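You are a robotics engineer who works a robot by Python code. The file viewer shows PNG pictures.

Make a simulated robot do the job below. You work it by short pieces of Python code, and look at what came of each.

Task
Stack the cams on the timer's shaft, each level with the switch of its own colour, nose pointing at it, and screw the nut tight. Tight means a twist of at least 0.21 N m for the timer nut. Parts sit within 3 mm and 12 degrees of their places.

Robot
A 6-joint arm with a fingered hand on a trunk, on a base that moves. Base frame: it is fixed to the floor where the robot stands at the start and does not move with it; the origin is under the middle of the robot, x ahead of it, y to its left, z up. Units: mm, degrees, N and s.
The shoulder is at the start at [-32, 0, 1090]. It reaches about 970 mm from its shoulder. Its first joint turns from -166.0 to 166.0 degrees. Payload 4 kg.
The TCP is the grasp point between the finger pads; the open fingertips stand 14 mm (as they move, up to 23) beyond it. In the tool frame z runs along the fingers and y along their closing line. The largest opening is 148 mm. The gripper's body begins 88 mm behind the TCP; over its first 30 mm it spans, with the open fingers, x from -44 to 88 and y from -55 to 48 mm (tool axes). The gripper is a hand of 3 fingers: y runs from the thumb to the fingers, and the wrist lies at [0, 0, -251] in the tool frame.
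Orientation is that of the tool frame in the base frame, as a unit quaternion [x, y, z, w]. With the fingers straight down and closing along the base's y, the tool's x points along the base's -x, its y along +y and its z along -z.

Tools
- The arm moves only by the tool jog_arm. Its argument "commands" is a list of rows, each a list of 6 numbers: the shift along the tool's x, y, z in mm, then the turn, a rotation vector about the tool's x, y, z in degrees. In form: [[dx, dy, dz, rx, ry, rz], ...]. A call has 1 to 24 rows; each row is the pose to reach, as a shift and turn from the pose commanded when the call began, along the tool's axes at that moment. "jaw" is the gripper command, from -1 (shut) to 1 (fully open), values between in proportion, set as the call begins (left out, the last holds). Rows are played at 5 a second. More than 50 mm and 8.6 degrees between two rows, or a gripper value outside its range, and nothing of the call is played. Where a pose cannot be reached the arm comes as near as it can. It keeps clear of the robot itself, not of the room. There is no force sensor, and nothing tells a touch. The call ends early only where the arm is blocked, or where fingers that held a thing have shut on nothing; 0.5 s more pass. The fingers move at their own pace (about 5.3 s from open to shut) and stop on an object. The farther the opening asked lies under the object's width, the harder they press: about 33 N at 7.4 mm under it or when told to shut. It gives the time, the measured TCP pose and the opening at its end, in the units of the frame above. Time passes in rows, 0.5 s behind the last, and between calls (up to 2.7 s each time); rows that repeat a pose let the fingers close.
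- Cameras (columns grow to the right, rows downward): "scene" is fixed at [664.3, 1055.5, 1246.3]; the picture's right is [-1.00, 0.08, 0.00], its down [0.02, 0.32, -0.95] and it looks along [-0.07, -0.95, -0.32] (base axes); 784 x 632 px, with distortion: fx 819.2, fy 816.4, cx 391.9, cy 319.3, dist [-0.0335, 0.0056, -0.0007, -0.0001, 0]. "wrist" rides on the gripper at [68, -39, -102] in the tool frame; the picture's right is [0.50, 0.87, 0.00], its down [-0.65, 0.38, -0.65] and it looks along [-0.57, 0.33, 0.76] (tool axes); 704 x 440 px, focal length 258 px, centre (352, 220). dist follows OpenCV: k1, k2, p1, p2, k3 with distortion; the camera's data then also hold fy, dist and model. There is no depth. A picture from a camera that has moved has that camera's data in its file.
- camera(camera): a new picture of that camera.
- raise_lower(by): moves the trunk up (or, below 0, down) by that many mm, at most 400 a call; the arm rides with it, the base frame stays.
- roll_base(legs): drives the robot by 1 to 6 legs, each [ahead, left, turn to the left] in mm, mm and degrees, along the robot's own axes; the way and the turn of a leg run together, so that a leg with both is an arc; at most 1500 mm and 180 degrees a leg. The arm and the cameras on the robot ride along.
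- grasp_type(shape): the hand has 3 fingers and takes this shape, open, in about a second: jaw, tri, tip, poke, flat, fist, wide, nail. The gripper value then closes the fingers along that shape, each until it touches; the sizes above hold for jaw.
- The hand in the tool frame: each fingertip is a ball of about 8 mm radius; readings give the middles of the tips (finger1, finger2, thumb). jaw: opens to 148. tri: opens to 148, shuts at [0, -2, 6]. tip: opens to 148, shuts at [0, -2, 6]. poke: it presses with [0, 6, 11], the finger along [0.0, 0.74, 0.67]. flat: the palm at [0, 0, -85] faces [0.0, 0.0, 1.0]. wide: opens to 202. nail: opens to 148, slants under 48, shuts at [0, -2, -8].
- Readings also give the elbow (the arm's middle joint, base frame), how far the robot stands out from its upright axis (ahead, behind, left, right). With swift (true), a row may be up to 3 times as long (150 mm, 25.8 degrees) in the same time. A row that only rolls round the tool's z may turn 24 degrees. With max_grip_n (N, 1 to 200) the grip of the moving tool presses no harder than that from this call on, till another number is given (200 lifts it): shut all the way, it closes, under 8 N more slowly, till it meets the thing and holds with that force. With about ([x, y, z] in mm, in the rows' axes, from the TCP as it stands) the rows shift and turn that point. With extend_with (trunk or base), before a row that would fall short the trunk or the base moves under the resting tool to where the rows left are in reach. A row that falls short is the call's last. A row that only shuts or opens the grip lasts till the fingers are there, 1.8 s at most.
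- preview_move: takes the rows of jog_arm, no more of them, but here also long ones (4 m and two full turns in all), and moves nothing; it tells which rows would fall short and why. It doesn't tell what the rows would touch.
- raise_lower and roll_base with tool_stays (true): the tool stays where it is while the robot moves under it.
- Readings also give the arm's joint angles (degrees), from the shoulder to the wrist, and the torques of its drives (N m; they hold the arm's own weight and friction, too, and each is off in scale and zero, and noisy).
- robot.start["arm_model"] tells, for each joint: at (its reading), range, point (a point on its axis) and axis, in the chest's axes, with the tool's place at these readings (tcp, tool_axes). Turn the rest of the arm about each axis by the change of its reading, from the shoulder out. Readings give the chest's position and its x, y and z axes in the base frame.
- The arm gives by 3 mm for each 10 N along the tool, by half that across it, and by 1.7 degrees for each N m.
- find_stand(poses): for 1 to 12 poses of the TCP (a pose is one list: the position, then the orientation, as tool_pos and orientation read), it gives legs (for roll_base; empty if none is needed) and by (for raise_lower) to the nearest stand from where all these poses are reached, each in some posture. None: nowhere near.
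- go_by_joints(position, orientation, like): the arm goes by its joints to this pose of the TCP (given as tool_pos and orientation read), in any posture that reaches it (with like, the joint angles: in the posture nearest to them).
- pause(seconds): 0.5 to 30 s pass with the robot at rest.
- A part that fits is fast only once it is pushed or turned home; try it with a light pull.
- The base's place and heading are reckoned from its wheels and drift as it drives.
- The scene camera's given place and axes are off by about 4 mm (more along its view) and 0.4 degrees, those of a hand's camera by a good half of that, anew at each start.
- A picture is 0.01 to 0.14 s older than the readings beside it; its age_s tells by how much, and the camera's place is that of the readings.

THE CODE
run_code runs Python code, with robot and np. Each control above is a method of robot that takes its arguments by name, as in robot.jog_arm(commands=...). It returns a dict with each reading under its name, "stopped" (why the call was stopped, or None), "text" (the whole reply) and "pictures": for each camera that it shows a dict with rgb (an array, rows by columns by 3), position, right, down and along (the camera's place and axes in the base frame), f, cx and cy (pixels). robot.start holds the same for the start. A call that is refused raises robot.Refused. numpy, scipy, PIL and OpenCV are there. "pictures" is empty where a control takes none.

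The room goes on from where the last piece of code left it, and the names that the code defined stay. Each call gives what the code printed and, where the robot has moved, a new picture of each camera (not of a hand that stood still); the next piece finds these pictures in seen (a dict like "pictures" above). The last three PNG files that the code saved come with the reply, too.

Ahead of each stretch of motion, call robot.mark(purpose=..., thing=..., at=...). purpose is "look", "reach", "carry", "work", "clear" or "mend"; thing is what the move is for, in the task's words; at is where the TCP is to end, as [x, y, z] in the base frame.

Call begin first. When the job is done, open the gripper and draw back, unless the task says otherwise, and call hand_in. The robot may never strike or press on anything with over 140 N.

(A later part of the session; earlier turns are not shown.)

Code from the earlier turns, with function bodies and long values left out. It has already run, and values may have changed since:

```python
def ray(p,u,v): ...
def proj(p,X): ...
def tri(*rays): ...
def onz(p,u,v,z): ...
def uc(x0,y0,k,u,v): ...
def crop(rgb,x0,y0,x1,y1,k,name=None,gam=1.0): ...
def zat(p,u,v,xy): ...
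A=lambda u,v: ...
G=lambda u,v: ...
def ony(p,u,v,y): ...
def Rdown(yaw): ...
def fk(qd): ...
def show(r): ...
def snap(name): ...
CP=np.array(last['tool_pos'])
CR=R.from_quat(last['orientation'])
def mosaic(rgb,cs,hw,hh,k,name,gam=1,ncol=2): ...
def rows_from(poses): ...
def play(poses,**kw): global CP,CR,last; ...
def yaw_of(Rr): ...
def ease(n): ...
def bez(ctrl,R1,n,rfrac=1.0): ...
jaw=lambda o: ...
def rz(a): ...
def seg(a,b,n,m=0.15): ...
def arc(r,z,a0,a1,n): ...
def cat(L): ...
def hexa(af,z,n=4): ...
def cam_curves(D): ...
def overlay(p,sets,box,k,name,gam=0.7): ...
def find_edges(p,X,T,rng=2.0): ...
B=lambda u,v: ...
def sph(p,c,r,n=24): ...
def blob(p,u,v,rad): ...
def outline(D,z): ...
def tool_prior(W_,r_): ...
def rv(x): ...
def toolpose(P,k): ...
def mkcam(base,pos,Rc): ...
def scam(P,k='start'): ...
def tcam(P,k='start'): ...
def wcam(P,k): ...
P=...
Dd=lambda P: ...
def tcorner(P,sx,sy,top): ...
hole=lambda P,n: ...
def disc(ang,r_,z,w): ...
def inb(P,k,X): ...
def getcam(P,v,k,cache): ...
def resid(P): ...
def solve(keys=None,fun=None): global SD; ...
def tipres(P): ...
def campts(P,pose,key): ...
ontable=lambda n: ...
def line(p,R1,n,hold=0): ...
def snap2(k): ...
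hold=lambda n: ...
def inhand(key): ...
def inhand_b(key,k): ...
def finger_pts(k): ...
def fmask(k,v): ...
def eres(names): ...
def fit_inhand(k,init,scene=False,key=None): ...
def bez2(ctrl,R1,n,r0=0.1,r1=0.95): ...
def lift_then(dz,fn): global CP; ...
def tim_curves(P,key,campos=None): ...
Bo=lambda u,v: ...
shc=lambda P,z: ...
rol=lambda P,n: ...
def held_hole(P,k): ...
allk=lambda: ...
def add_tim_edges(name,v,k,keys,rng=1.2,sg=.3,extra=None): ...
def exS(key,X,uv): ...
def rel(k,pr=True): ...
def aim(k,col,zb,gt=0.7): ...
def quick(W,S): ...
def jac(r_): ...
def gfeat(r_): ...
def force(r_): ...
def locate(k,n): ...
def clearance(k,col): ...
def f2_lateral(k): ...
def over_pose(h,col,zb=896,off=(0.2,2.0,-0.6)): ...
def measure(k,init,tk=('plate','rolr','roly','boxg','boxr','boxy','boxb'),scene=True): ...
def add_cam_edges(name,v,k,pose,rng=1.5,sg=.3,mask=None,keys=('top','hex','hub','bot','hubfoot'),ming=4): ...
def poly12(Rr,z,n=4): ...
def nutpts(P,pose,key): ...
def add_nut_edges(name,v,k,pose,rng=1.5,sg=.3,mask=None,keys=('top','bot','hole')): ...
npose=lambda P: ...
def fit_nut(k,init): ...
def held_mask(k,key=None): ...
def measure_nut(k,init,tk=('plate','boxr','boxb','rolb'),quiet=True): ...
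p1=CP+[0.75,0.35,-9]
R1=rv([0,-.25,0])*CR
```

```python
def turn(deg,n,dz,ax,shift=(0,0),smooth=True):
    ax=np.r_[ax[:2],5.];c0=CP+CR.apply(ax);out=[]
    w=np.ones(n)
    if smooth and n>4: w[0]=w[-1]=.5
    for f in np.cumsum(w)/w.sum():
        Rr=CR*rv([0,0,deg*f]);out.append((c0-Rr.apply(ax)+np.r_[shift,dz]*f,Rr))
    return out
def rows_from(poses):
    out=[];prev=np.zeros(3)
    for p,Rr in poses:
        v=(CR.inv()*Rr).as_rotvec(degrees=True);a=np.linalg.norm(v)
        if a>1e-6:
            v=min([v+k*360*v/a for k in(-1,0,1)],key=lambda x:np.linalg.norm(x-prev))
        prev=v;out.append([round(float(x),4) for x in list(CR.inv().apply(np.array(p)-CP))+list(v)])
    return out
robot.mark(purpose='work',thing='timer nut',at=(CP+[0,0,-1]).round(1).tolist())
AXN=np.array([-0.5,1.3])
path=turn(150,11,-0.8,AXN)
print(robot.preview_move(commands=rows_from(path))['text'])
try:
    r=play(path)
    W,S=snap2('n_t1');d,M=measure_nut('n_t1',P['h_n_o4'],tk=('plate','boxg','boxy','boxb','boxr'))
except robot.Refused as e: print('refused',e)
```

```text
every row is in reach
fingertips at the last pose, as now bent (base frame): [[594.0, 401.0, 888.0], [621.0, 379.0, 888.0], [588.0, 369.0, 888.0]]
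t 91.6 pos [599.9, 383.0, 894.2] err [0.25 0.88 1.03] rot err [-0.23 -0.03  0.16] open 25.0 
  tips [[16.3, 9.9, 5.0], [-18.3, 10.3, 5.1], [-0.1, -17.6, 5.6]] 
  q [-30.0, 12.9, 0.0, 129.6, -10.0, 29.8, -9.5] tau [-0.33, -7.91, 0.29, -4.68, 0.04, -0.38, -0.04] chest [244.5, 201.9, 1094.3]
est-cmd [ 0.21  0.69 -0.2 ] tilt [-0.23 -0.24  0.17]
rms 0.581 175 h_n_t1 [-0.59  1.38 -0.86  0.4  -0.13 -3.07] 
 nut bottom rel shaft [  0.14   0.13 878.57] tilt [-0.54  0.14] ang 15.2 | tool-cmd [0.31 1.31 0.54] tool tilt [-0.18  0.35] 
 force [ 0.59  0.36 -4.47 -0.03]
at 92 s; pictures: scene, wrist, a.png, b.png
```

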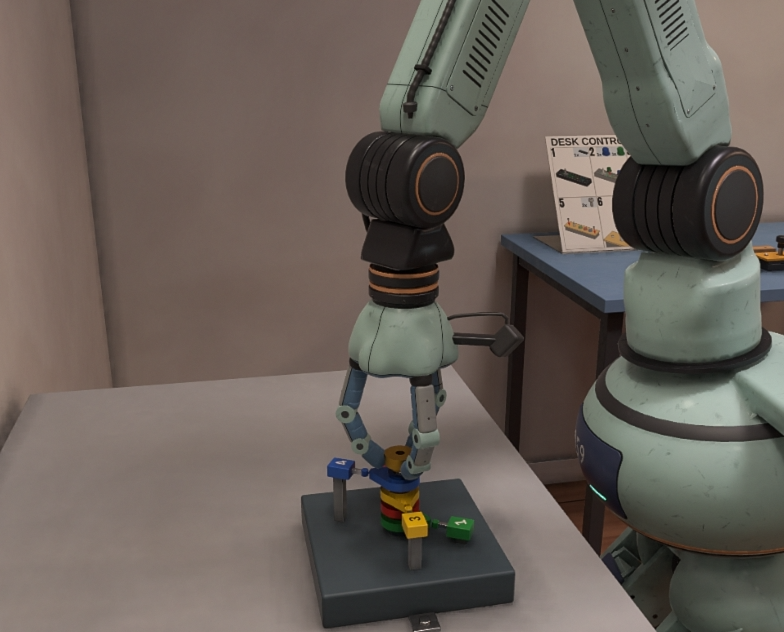

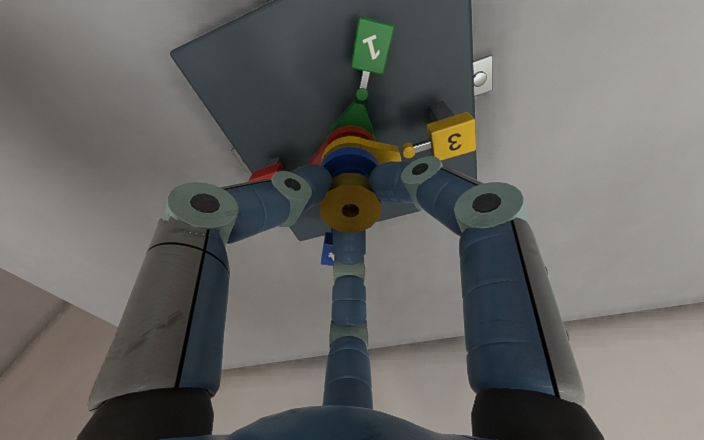

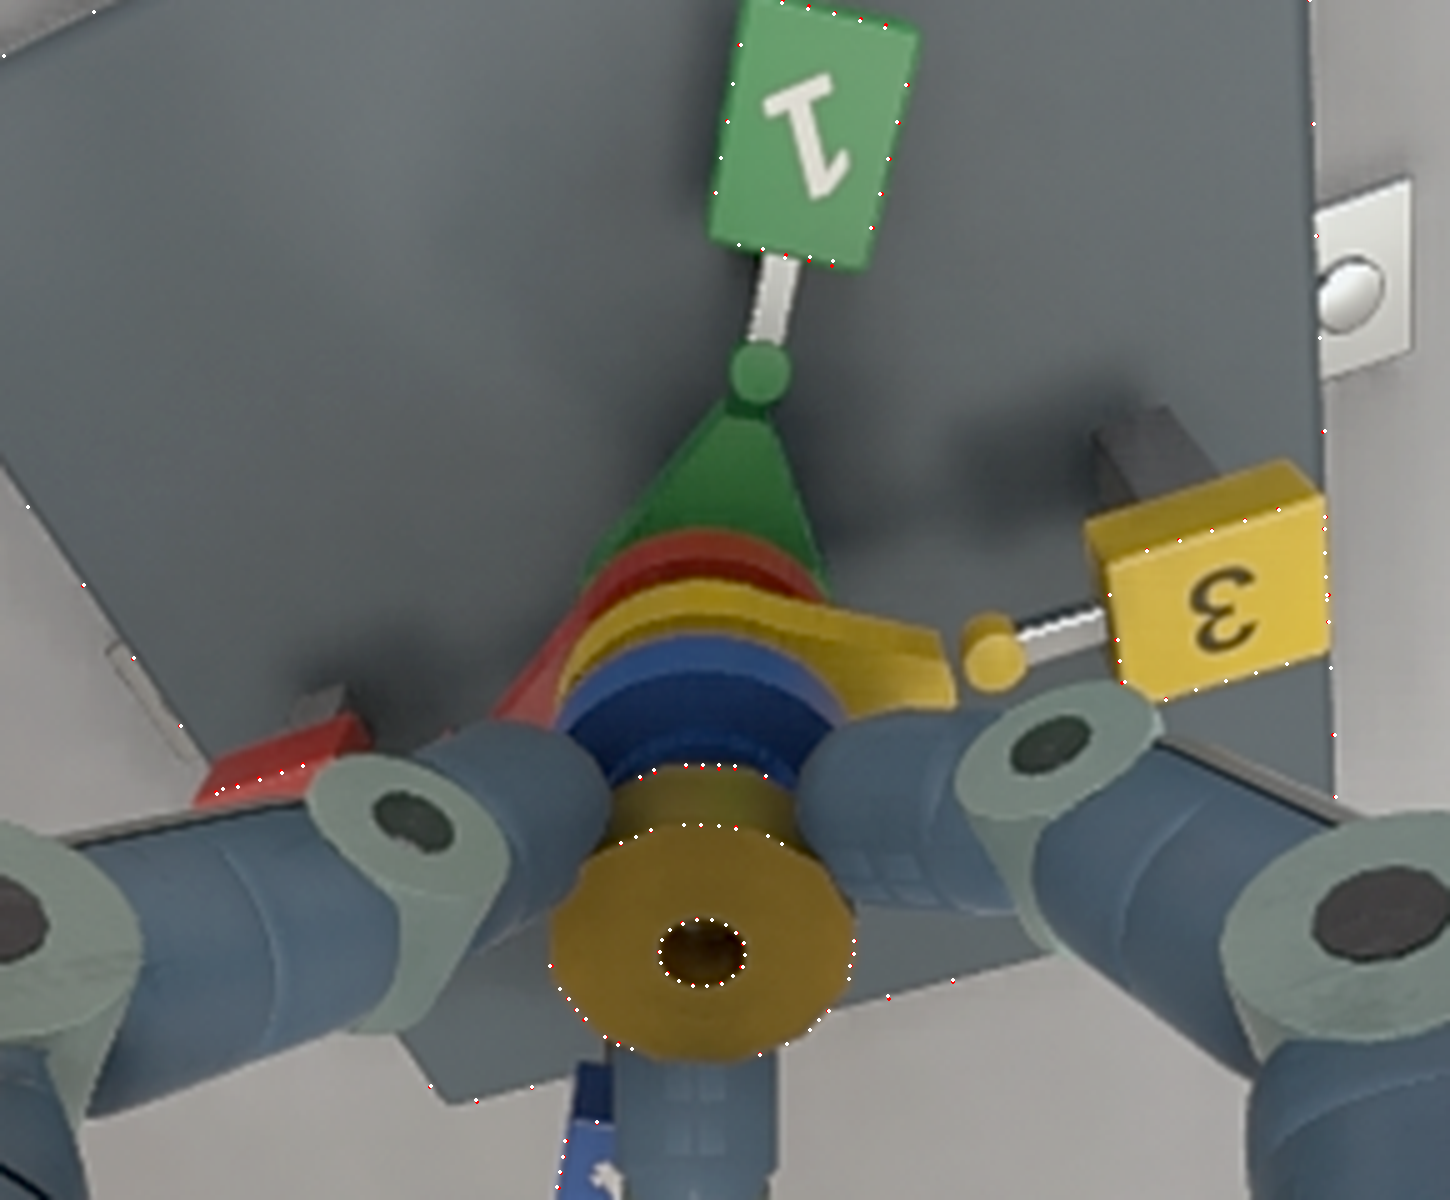

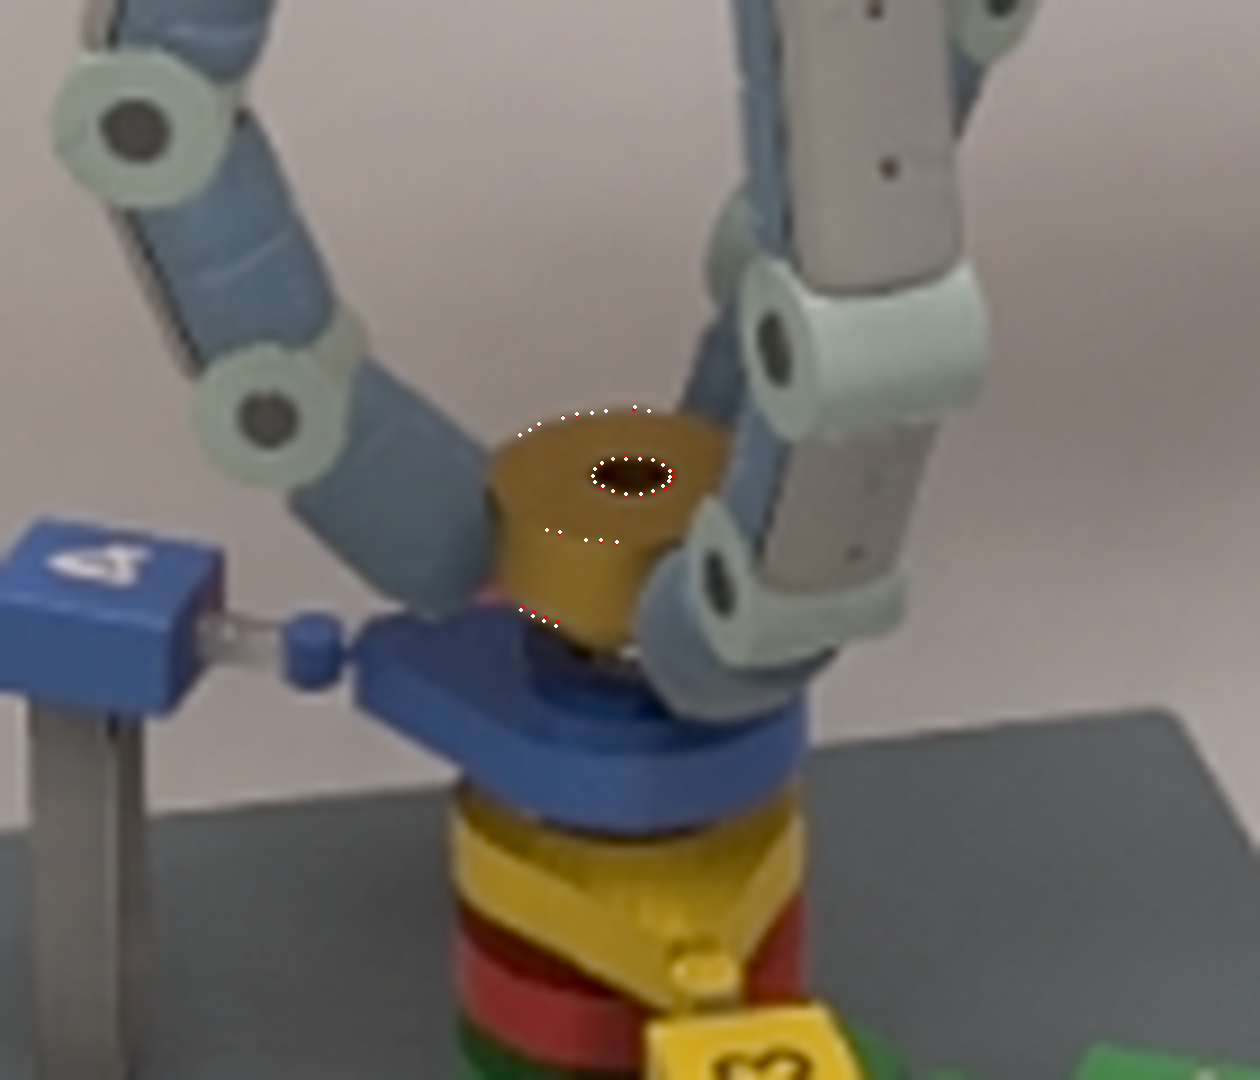

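```python
r=play(turn(174,10,-0.6,AXN))
W,S=snap2('n_t2');d,M=measure_nut('n_t2',P['h_n_t1'],tk=('plate','boxy','boxb','boxr','rolb'))
```

```text
t 93.9 pos [601.6, 384.8, 893.6] err [-0.46  1.29  1.02] rot err [-0.04  0.14 -0.11] open 25.0 
  tips [[17.0, 11.0, 5.0], [-18.3, 10.3, 5.1], [-0.1, -17.6, 5.6]] 
  q [-29.8, 13.3, 0.0, 128.9, -9.2, 30.0, 163.8] tau [-0.53, -8.01, 0.08, -4.07, 0.01, -0.34, -0.08] chest [244.6, 201.8, 1094.3]
est-cmd [0.7  1.28 0.24] tilt [ 0.02 -0.15 -0.12]
rms 0.791 179 h_n_t2 [-0.4   1.25 -1.14  0.51 -0.47 -1.49] 
 nut bottom rel shaft [ -0.14  -0.13 877.85] tilt [ 0.6  -0.05] ang 22.8 | tool-cmd [0.35 1.04 0.13] tool tilt [-0.08 -0.18] 
 force [ 0.26  0.4  -5.21  0.01]
at 94 s; pictures: scene, wrist, a.png, b.png
```

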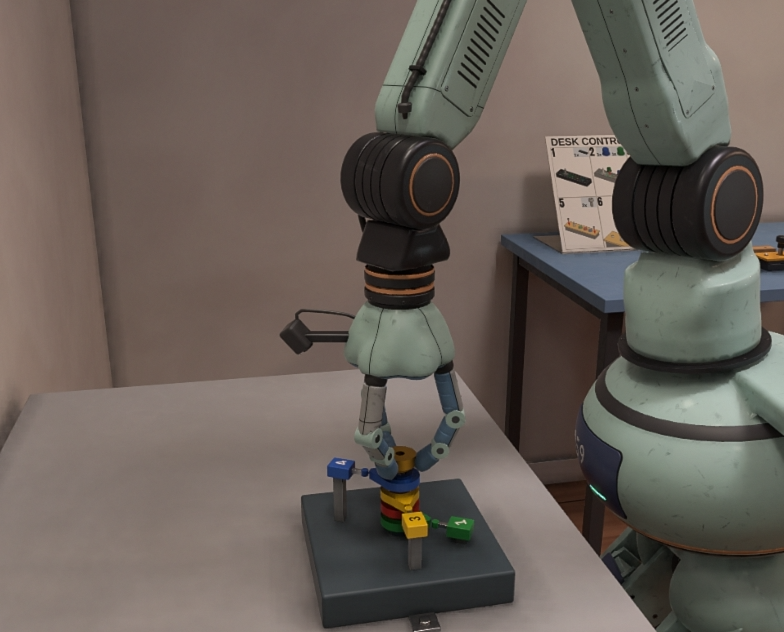

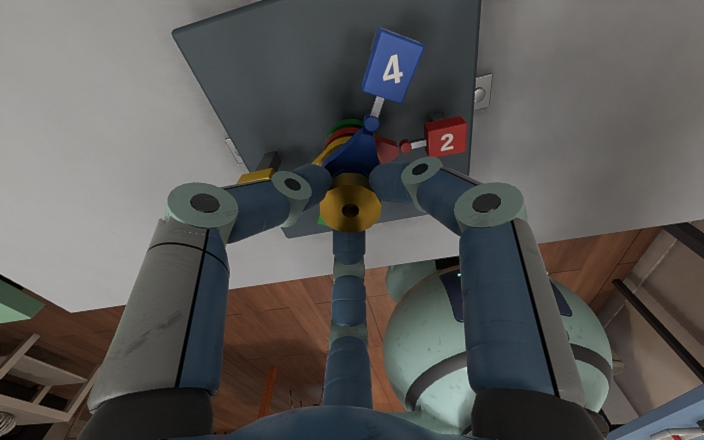

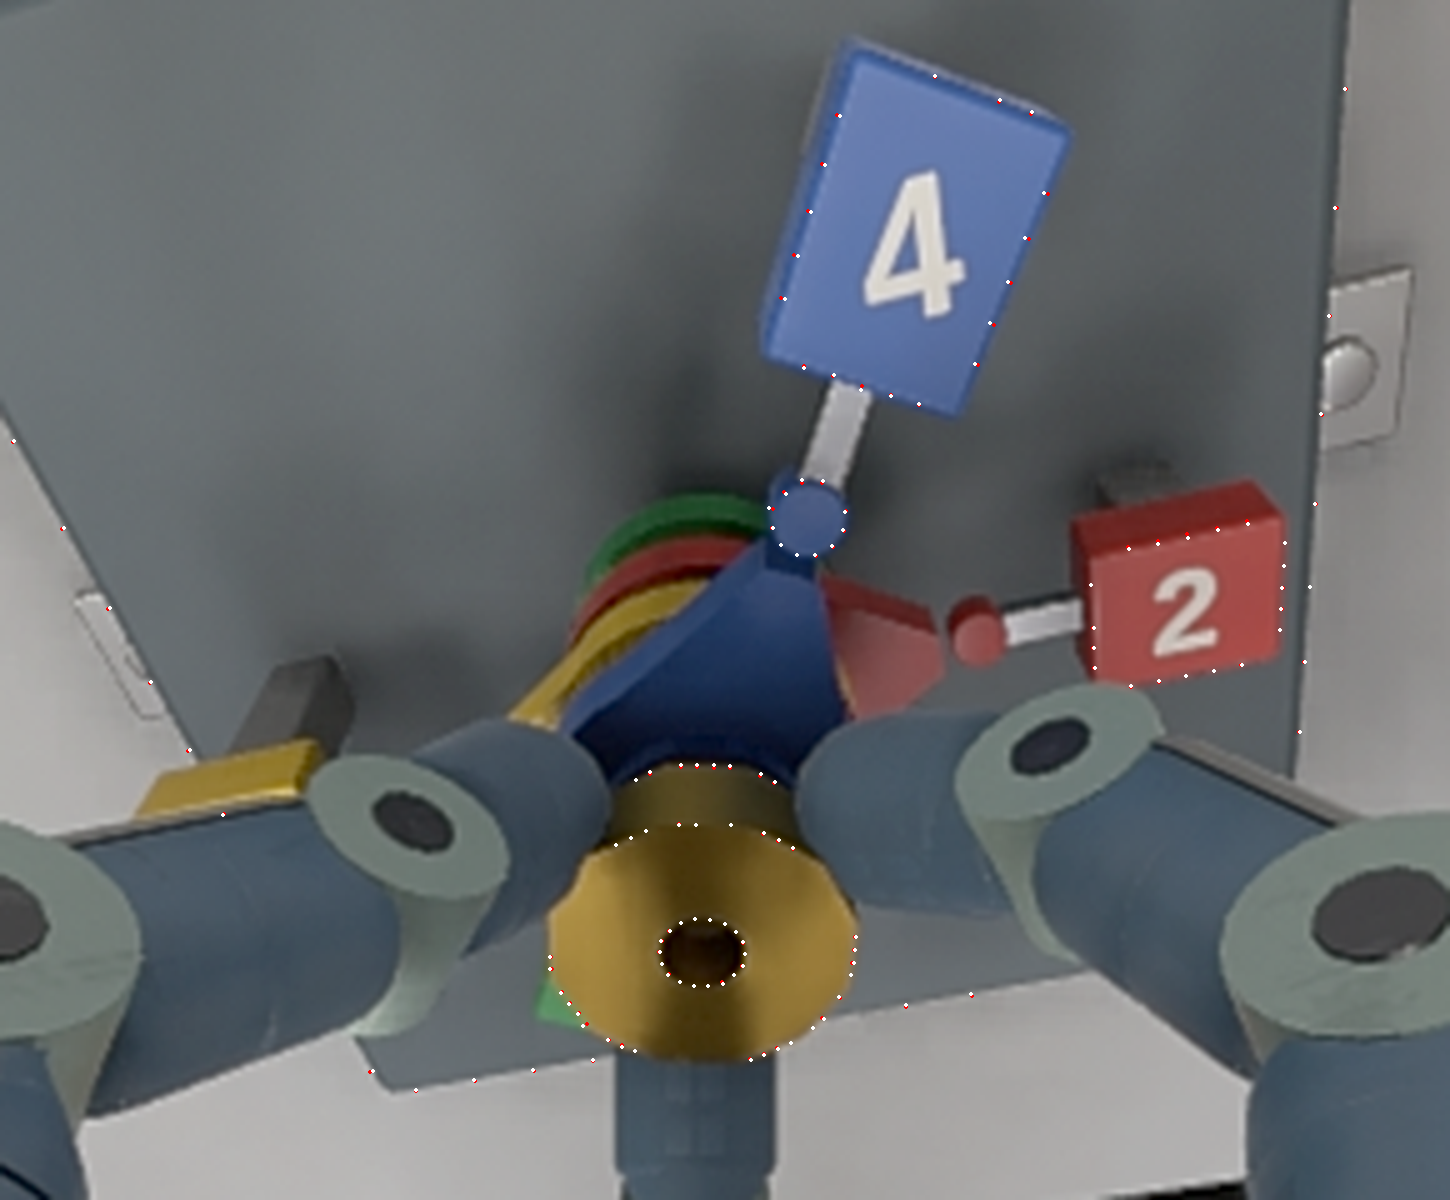

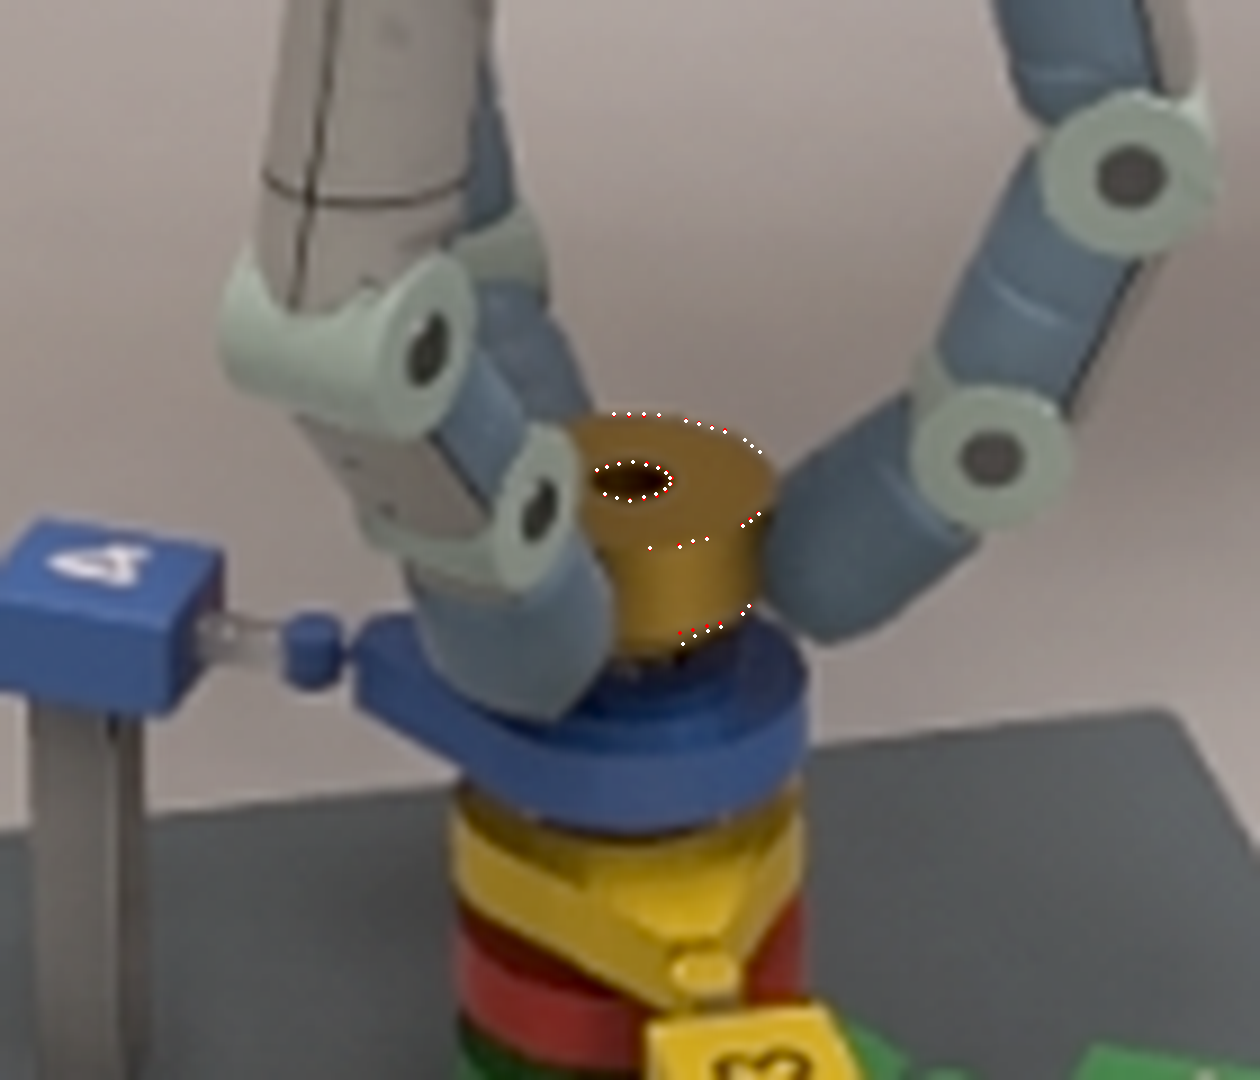

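```python
AXN=np.array([-0.45,1.25])
def rewind(deg,zc,grip=12):
    r=play(hold(1),jaw=jaw(39))
    assert r['opening']>35 and r['stopped'] is None
    r=play(turn(-deg,int(np.ceil(deg/23.5))+1,zc-CP[2],AXN));assert r['stopped'] is None
    r=play(hold(2),jaw=-1,max_grip_n=grip);return r
robot.mark(purpose='work',thing='timer nut',at=[601.5,383.5,892.5])
r=rewind(330,894.2)
W,S=snap2('n_g2');d,M=measure_nut('n_g2',[-.4,1.2,-.3,0,0,-2],tk=('plate','boxb','boxr','rolb'))
if abs(d[2]-877.8)<0.8 and 22<r['opening']<29:
    r=play(turn(330,16,-1.7,AXN))
    W,S=snap2('n_t3');d,M=measure_nut('n_t3',P['h_n_g2'],tk=('plate','boxb','boxr','rolb'))
```

```text
t 94.9 pos [602.8, 383.9, 891.5] err [ 0.74  0.39 -1.08] rot err [-0.14  0.18 -0.  ] open 41.8 
  tips [[24.7, 13.9, 4.9], [-24.1, 13.6, 4.8], [0.0, -27.7, 4.9]] 
  q [-29.8, 13.6, 0.0, 129.0, -9.3, 29.8, 163.9] tau [-0.63, -9.58, 0.21, -5.45, 0.02, -0.25, -0.09] chest [244.7, 202.0, 1094.3]
t 98.4 pos [603.5, 383.5, 892.6] err [ 1.21  0.64 -1.6 ] rot err [ 0.23 -0.03  0.08] open 42.0 
  tips [[24.7, 13.9, 4.9], [-24.1, 13.6, 4.8], [0.0, -27.7, 4.9]] 
  q [-29.6, 13.2, 0.0, 129.1, -9.1, 29.8, -166.7] tau [-0.25, -9.71, -0.18, -5.4, 0.0, -0.26, -0.08] chest [244.9, 202.1, 1094.3]
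t 100.0 pos [603.4, 383.5, 892.2] err [ 1.11  0.64 -2.  ] rot err [ 0.29  0.06 -0.08] open 23.5 
  tips [[17.2, 10.3, 5.9], [-17.9, 10.0, 6.6], [1.2, -18.6, 5.4]] 
  q [-29.6, 13.2, 0.0, 129.2, -9.1, 29.6, -166.5] tau [-0.88, -9.6, 0.2, -5.75, 0.03, -0.11, -0.06] chest [244.8, 202.0, 1094.3]
est-cmd [ 0.76  1.03 -1.76] tilt [ 0.26 -0.25 -0.06]
rms 0.887 198 h_n_g2 [-0.51  1.45 -1.22  0.92  0.05 -2.29] 
 nut bottom rel shaft [ -0.04  -0.13 877.82] tilt [0.69 0.05] ang 21.7 | tool-cmd [ 0.73  1.06 -1.6 ] tool tilt [-0.13 -0.37] 
 force [-0.3  -0.01  1.41 -0.01]
t 103.7 pos [601.7, 385.1, 891.6] err [-0.36  1.59 -0.9 ] rot err [ 0.26 -0.07 -0.11] open 23.6 
  tips [[17.2, 10.3, 5.9], [-17.9, 10.0, 6.6], [1.2, -18.6, 5.4]] 
  q [-29.7, 13.4, 0.0, 129.2, -9.1, 29.4, 163.7] tau [-0.84, -9.34, -0.2, -4.98, 0.04, 0.07, -0.12] chest [244.8, 202.0, 1094.3]
est-cmd [ 0.53  1.46 -1.2 ] tilt [ 0.24 -0.33 -0.11]
rms 1.016 187 h_n_t3 [-0.43  1.26 -1.84  0.59 -0.31 -0.79] 
 nut bottom rel shaft [ -0.08  -0.03 876.76] tilt [ 0.29 -0.04] ang 23.3 | tool-cmd [ 0.37  1.13 -1.57] tool tilt [-0.31 -0.33] 
 force [-1.18 -0.12  0.69  0.05]
at 104 s; pictures: scene, wrist, a.png, b.png
```

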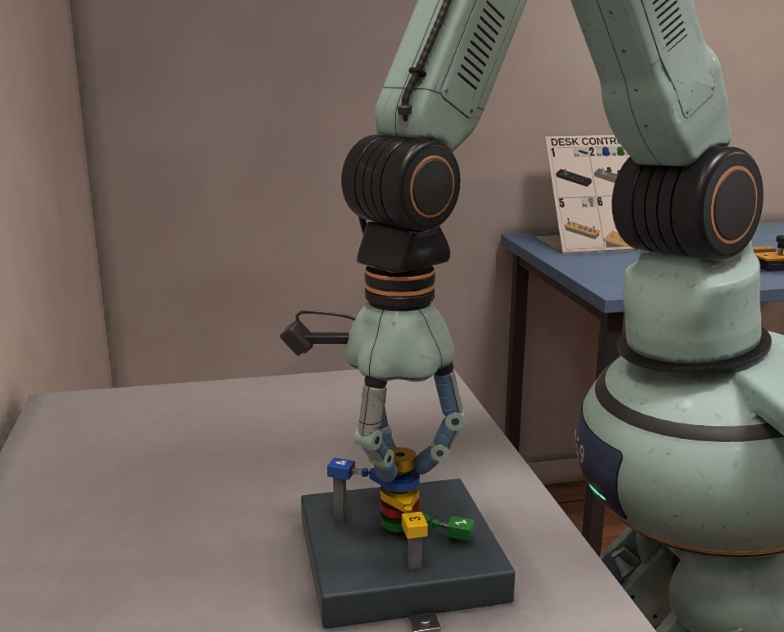

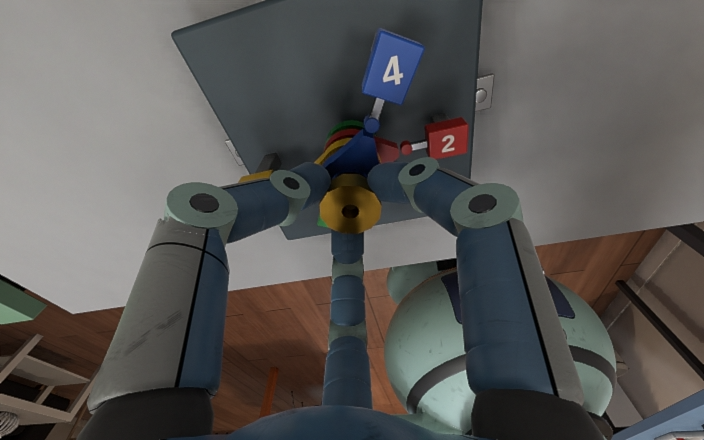

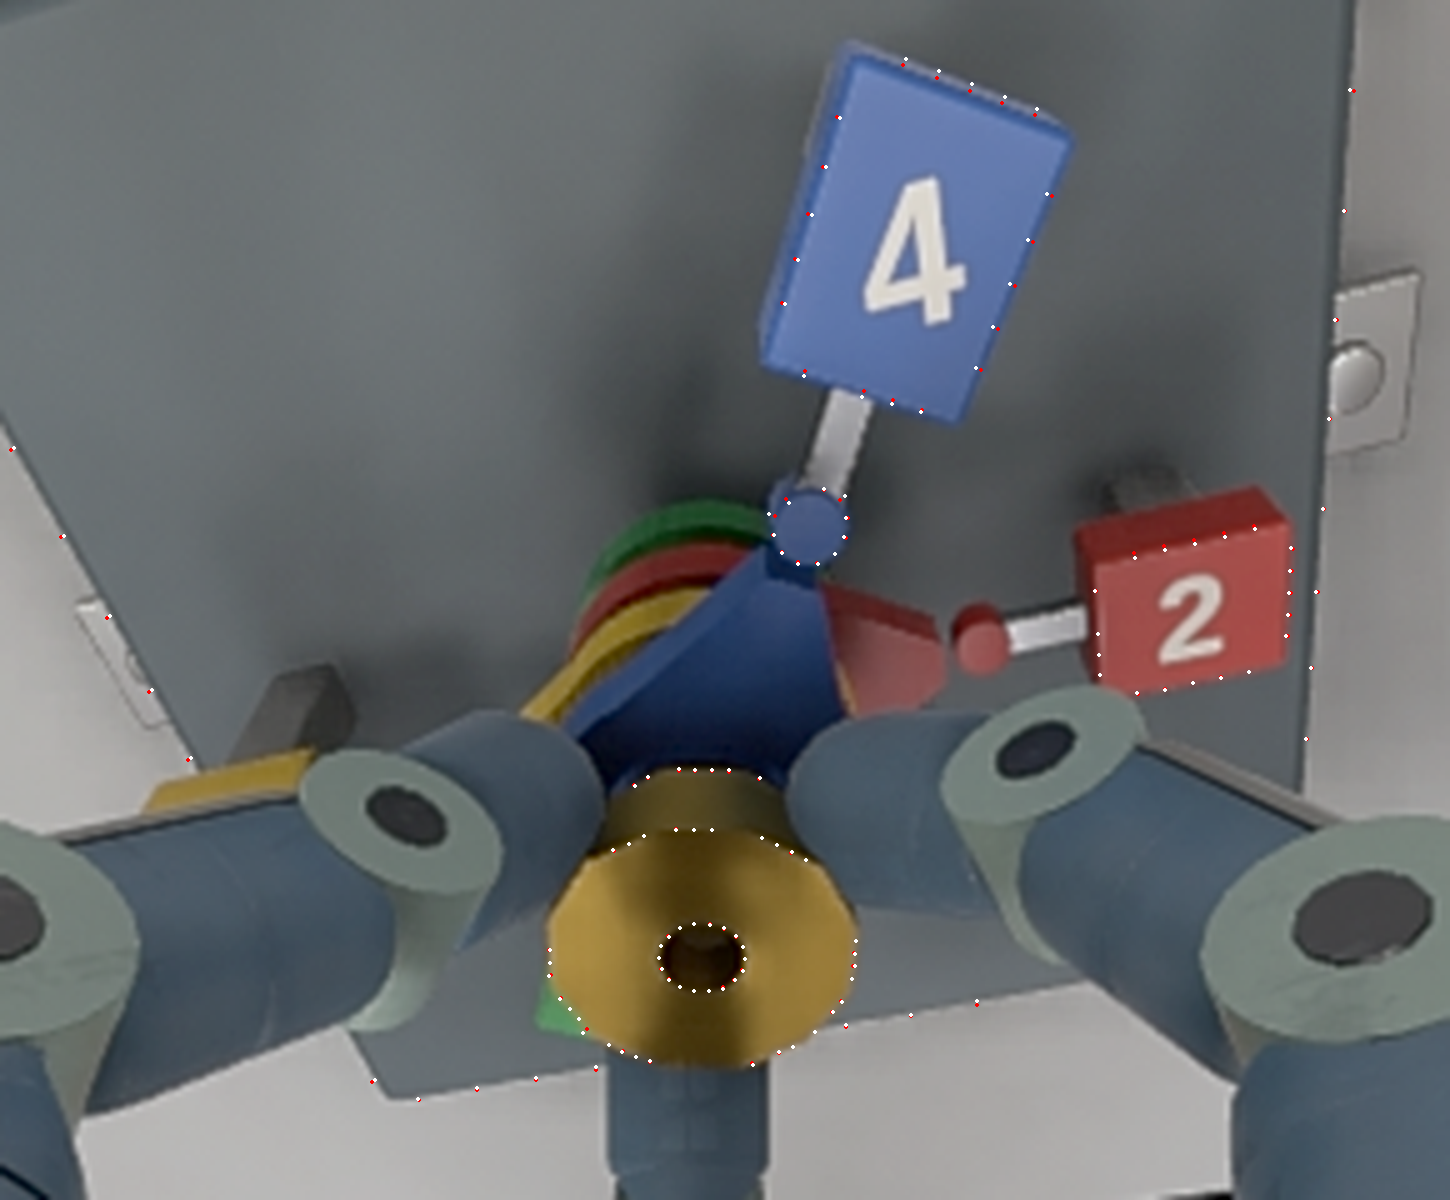

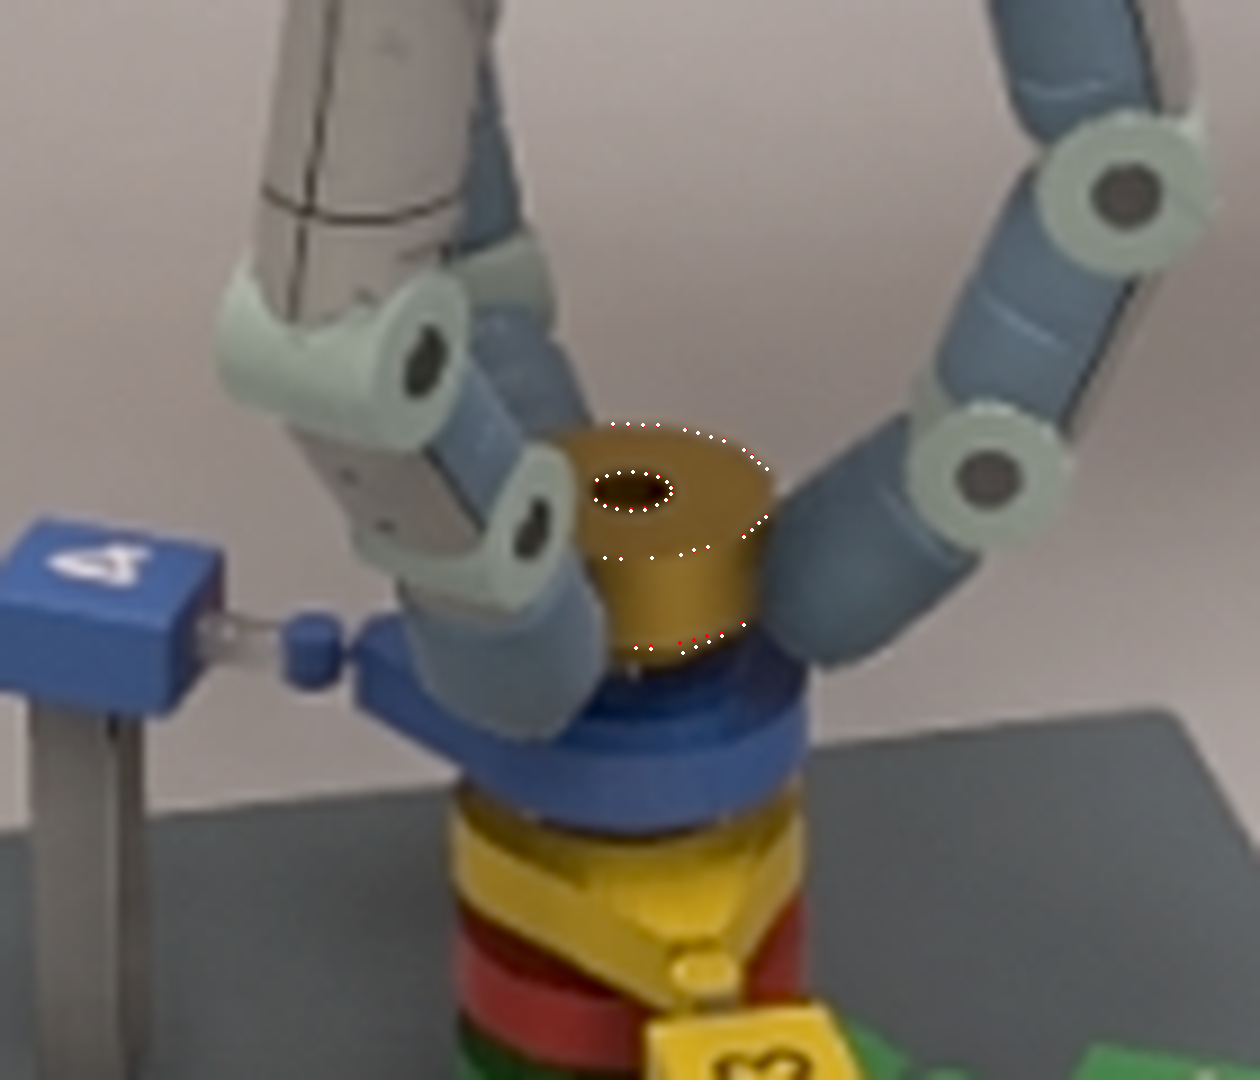

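```python
robot.mark(purpose='work',thing='timer nut',at=[602,383.5,892.5])
r=rewind(330,893.9)
W,S=snap2('n_g3');d,M=measure_nut('n_g3',[-.4,1.2,-.3,0,0,-2],tk=('plate','boxb','boxr','rolb'))
if abs(d[2]-876.7)<0.8 and 21<r['opening']<29:
    r=play(turn(190,10,-1.0,AXN));f=force(r);print(f)
    if abs(f[3])<0.12:
        r=play(turn(140,8,-0.5,AXN))
        W,S=snap2('n_t4');d,M=measure_nut('n_t4',P['h_n_g3'],tk=('plate','boxb','boxr','rolb'))
```

```text
t 104.7 pos [601.4, 385.2, 891.4] err [-0.66  1.69 -1.1 ] rot err [ 0.26 -0.07 -0.11] open 39.8 
  tips [[23.9, 13.7, 5.8], [-24.2, 13.9, 6.0], [-0.6, -27.7, 5.7]] 
  q [-29.7, 13.4, 0.0, 129.2, -9.2, 29.4, 163.7] tau [-0.68, -9.34, -0.06, -5.61, -0.01, -0.17, -0.09] chest [244.8, 202.0, 1094.3]
t 108.3 pos [601.9, 382.4, 892.4] err [-0.39 -0.46 -1.5 ] rot err [ 0.06  0.35 -0.01] open 39.5 
  tips [[23.9, 13.7, 5.8], [-24.2, 13.9, 6.0], [-0.6, -27.7, 5.7]] 
  q [-29.6, 13.3, 0.0, 129.1, -8.8, 30.0, -166.8] tau [-1.01, -9.13, -0.09, -6.02, 0.02, -0.15, -0.06] chest [244.8, 202.0, 1094.3]
t 109.6 pos [601.6, 382.6, 892.2] err [-0.69 -0.26 -1.7 ] rot err [ 0.32  0.32 -0.33] open 23.2 
  tips [[17.3, 9.7, 6.1], [-18.1, 10.0, 6.5], [0.2, -19.5, 6.3]] 
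  q [-29.6, 13.3, 0.0, 129.1, -8.7, 29.9, -166.6] tau [0.12, -9.22, 0.09, -6.22, -0.08, -0.2, -0.11] chest [244.7, 202.1, 1094.3]
est-cmd [-0.75  1.09 -1.95] tilt [ 0.25  0.03 -0.35]
rms 0.873 198 h_n_g3 [ 0.15  0.44 -0.51  0.81  0.16 -1.37] 
 nut bottom rel shaft [ -0.05  -0.16 876.71] tilt [0.85 0.16] ang 22.4 | tool-cmd [-0.43  1.25 -1.71] tool tilt [ 0.18 -0.31] 
 force [ 0.53 -0.48  0.71  0.03]
t 112.7 pos [600.8, 383.6, 892.0] err [ 1.16  0.71 -0.89] rot err [-0.12 -0.09 -0.03] open 23.4 
  tips [[17.6, 10.4, 5.8], [-18.1, 10.0, 6.5], [0.2, -19.5, 6.3]] 
  q [-30.0, 13.1, 0.0, 129.7, -9.9, 29.5, 24.7] tau [-1.43, -9.8, 0.02, -5.32, 0.11, 0.12, -0.05] chest [245.1, 202.0, 1094.3]
[-1.5  -0.09  2.63 -0.01]
t 114.6 pos [602.1, 384.6, 891.2] err [ 0.04  1.09 -1.2 ] rot err [0.22 0.18 0.  ] open 24.3 
  tips [[17.2, 10.0, 5.2], [-18.2, 9.2, 5.6], [0.1, -18.3, 5.1]] 
  q [-29.7, 13.4, 0.0, 129.2, -8.9, 29.5, 163.5] tau [0.54, -10.94, -0.08, -7.76, -0.12, -1.01, -0.09] chest [244.7, 202.2, 1094.3]
est-cmd [-0.08  1.44 -1.93] tilt [ 0.22 -0.09 -0.08]
rms 0.877 170 h_n_t4 [ 0.41  0.81 -0.62  0.6  -0.34  2.32] 
 nut bottom rel shaft [ -0.05  -0.12 875.66] tilt [ 0.6  -0.09] ang 26.5 | tool-cmd [-0.47  1.15 -1.36] tool tilt [-0.03 -0.38] 
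 force [3.39 0.94 2.37 0.01]
at 115 s; pictures: scene, wrist, a.png, b.png
```

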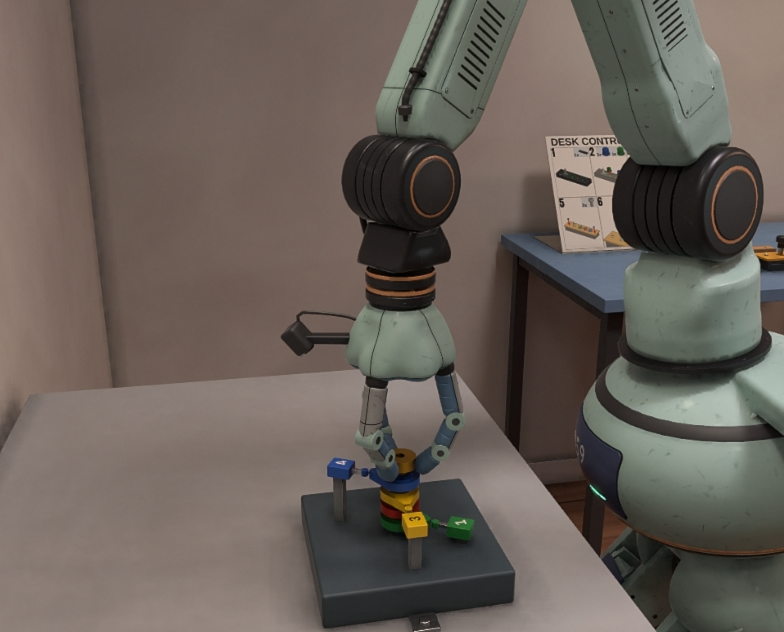

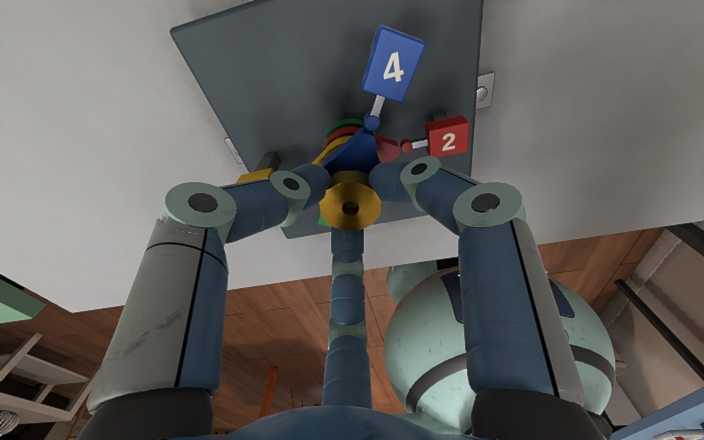

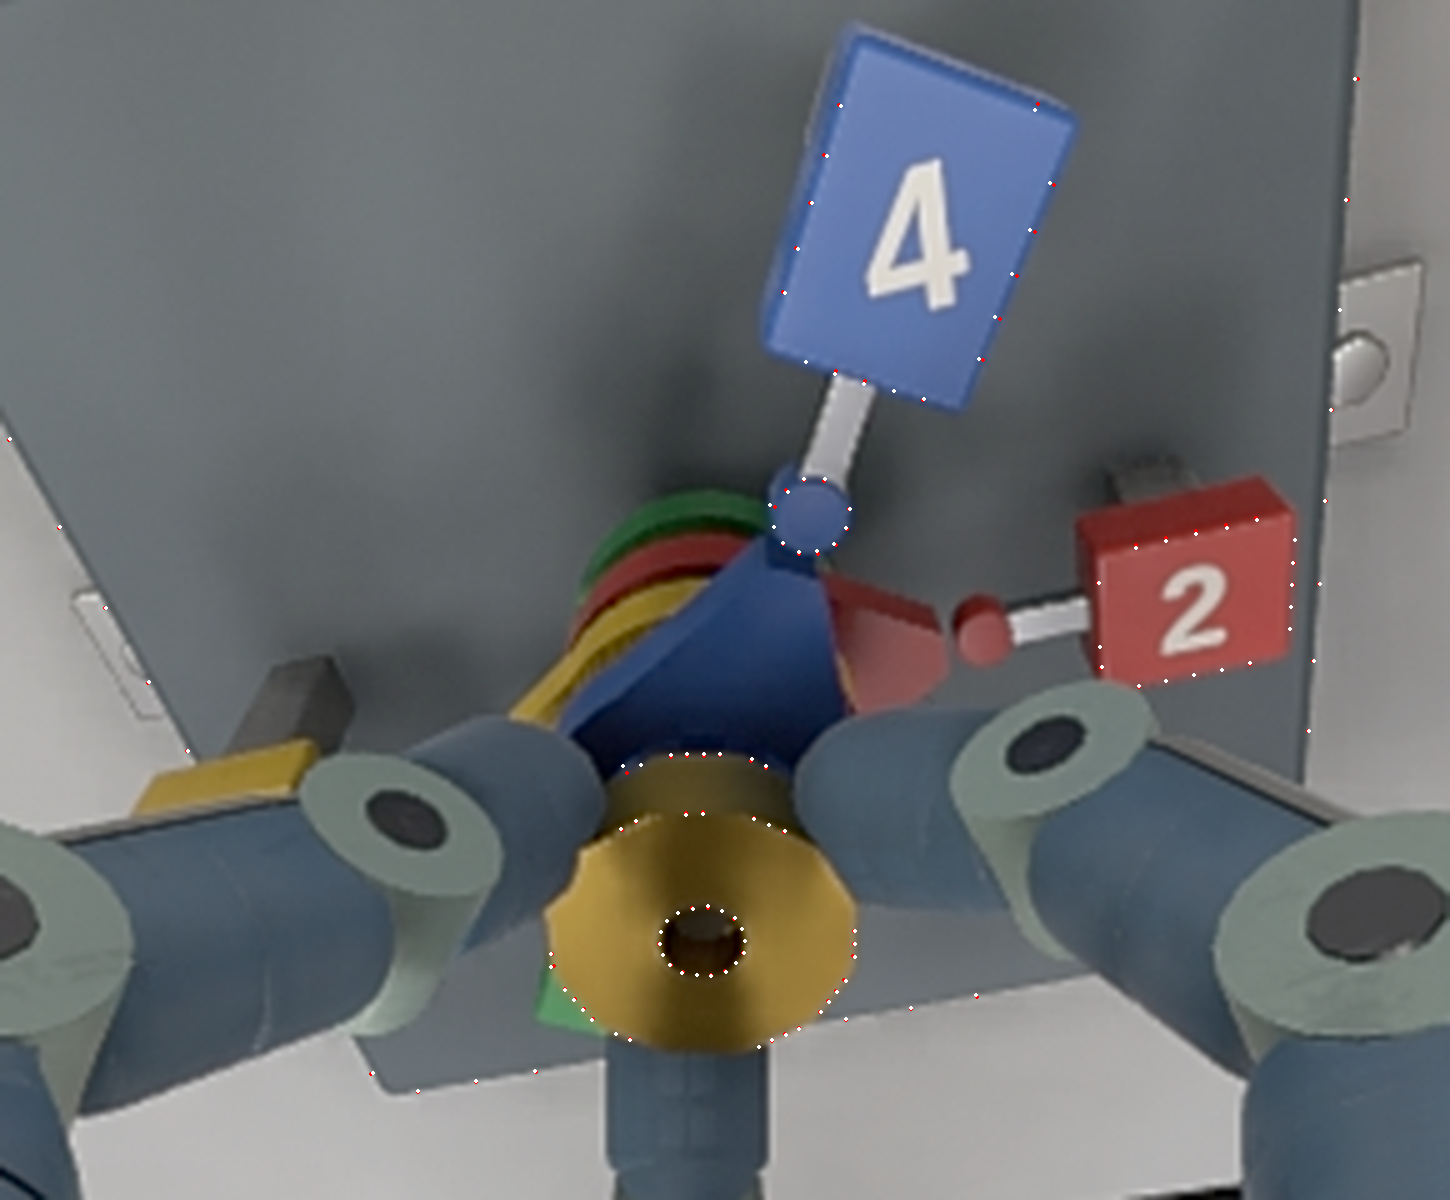

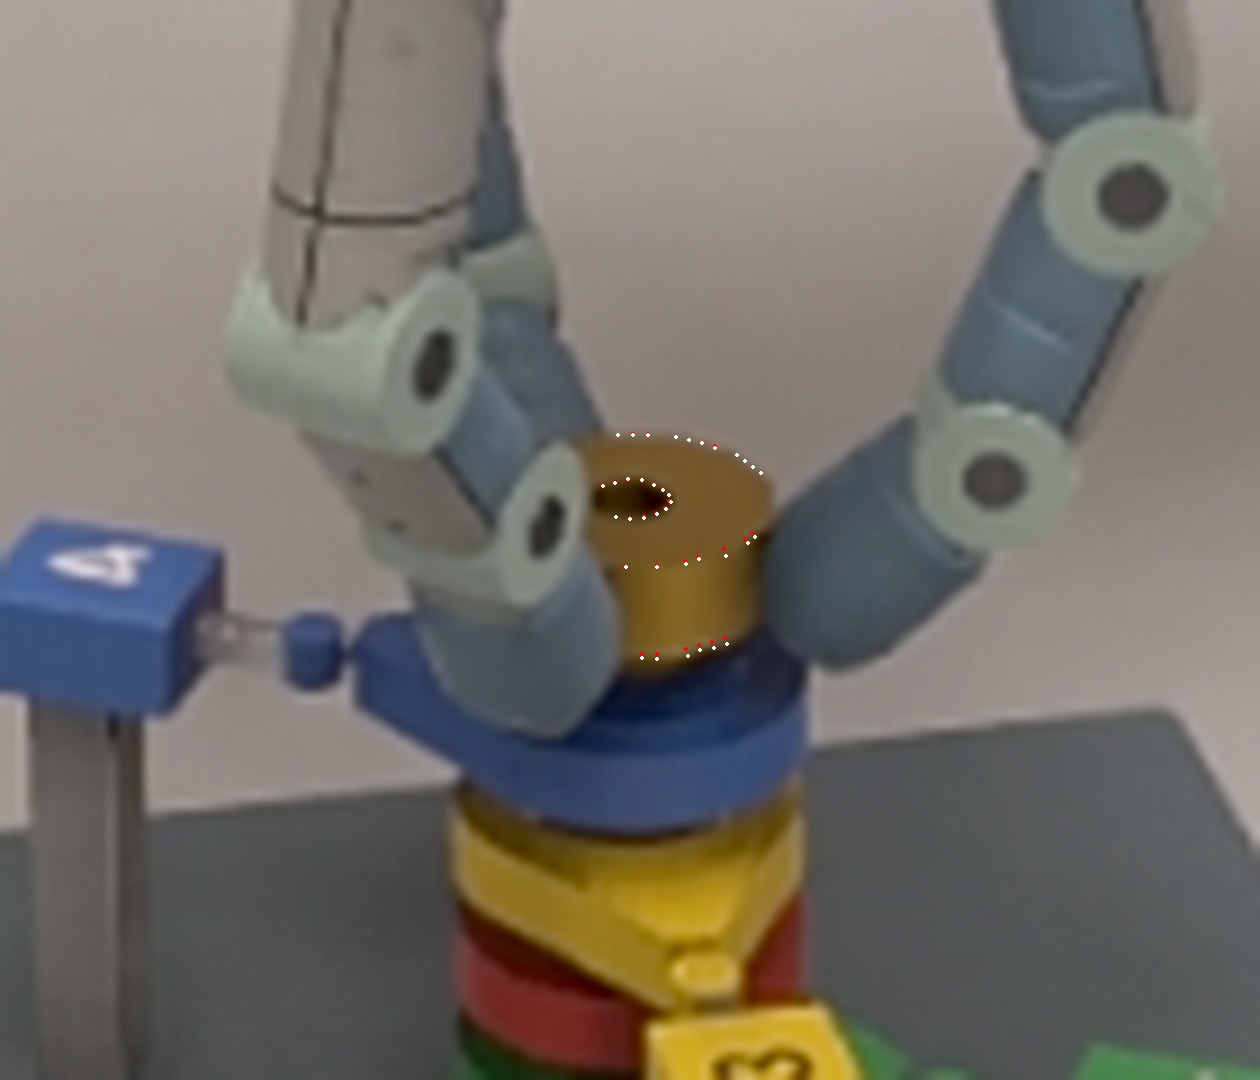

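```python
robot.mark(purpose='work',thing='timer nut',at=[602,383.5,891.3])
r=rewind(331,892.8)
W,S=snap2('n_g4');d,M=measure_nut('n_g4',[-.2,1,-.5,0,0,0],tk=('plate','boxb','boxr','rolb'))
done=0
if abs(d[2]-875.6)<0.8 and 21<r['opening']<29:
    for a,n in ((180,10),(85,6),(66,5)):
        r=play(turn(a,n,-a/330*1.5,AXN));f=force(r);done+=a;print(done,f)
        if abs(f[3])>0.11: break
    W,S=snap2('n_t5');d,M=measure_nut('n_t5',P['h_n_g4'],tk=('plate','boxb','boxr','rolb'))
```

```text
t 115.6 pos [603.0, 384.6, 893.5] err [0.94 1.09 1.1 ] rot err [0.29 0.03 0.11] open 40.7 
  tips [[24.8, 14.4, 5.4], [-24.6, 14.0, 5.1], [-0.1, -26.1, 6.1]] 
  q [-29.7, 13.3, 0.0, 129.2, -8.9, 29.6, 163.3] tau [-0.44, -9.21, 0.06, -5.48, 0.0, -0.25, -0.1] chest [244.8, 202.0, 1094.3]
t 119.2 pos [602.0, 382.8, 893.0] err [-0.28 -0.08  0.2 ] rot err [-0.06  0.15 -0.09] open 40.4 
  tips [[24.8, 14.4, 5.4], [-24.1, 15.0, 6.3], [-0.1, -26.1, 6.1]] 
  q [-29.8, 13.2, 0.0, 129.1, -9.2, 30.1, -167.2] tau [-0.92, -8.91, 0.11, -6.02, -0.04, -0.29, -0.06] chest [244.7, 201.9, 1094.3]
t 120.6 pos [601.9, 382.7, 892.5] err [-0.38 -0.18 -0.3 ] rot err [-0.06  0.15 -0.25] open 25.8 
  tips [[18.1, 10.2, 4.8], [-17.6, 10.0, 6.2], [-0.4, -19.0, 4.9]] 
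  q [-29.7, 13.3, 0.0, 129.1, -9.2, 30.0, -167.0] tau [-0.89, -9.55, -0.05, -6.75, 0.06, -0.36, -0.1] chest [244.8, 202.0, 1094.3]
est-cmd [-0.17  0.65 -0.65] tilt [-0.06 -0.07 -0.3 ]
rms 0.925 187 h_n_g4 [ 0.13  0.24  0.63  0.84 -0.27  0.39] 
 nut bottom rel shaft [ -0.08  -0.14 875.67] tilt [0.97 0.04] ang 25.2 | tool-cmd [-0.6   1.11 -0.51] tool tilt [ 0.09 -0.07] 
 force [0.32 0.87 1.72 0.03]
t 123.0 pos [600.1, 383.0, 892.5] err [0.46 0.36 0.53] rot err [-0.28  0.02 -0.09] open 26.0 
  tips [[17.4, 10.7, 5.0], [-17.6, 10.0, 6.2], [-0.4, -19.0, 4.9]] 
  q [-30.0, 13.2, 0.0, 129.5, -10.0, 29.6, 13.8] tau [-0.73, -9.42, -0.15, -4.8, 0.03, 0.13, -0.05] chest [244.8, 202.1, 1094.3]
180 [-1.08 -0.77  0.87 -0.02]
t 124.5 pos [601.2, 383.8, 891.7] err [ 0.47 -0.27  0.11] rot err [-0.08  0.11  0.02] open 26.0 
  tips [[17.3, 9.5, 5.0], [-16.9, 10.2, 4.6], [-0.4, -19.0, 4.9]] 
  q [-29.9, 13.4, 0.0, 129.3, -9.6, 29.7, 98.2] tau [-0.89, -9.09, 0.11, -5.5, 0.05, 0.09, -0.08] chest [244.8, 202.0, 1094.3]
265 [-1.05 -0.35  1.11  0.01]
t 125.8 pos [601.7, 383.4, 891.5] err [-0.36 -0.11  0.2 ] rot err [-0.11  0.29 -0.22] open 26.0 
  tips [[17.3, 9.5, 5.0], [-16.9, 10.2, 4.6], [-0.4, -19.0, 4.9]] 
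  q [-29.8, 13.5, 0.0, 129.1, -9.3, 29.9, 163.9] tau [-0.44, -9.48, -0.12, -5.8, 0.07, -0.11, -0.09] chest [244.8, 202.0, 1094.3]
331 [-0.5   0.13  1.25  0.01]
est-cmd [-0.47  0.18 -0.34] tilt [-0.1   0.01 -0.12]
rms 1.083 171 h_n_t5 [ 0.04  0.07  0.31  0.26 -0.13  0.9 ] 
 nut bottom rel shaft [ -0.06  -0.15 874.5 ] tilt [0.27 0.1 ] ang 25.0 | tool-cmd [-0.71  0.36 -0.49] tool tilt [ 0.01 -0.04] 
 force [-0.5   0.13  1.25  0.01]
at 126 s; pictures: scene, wrist, a.png, b.png
```

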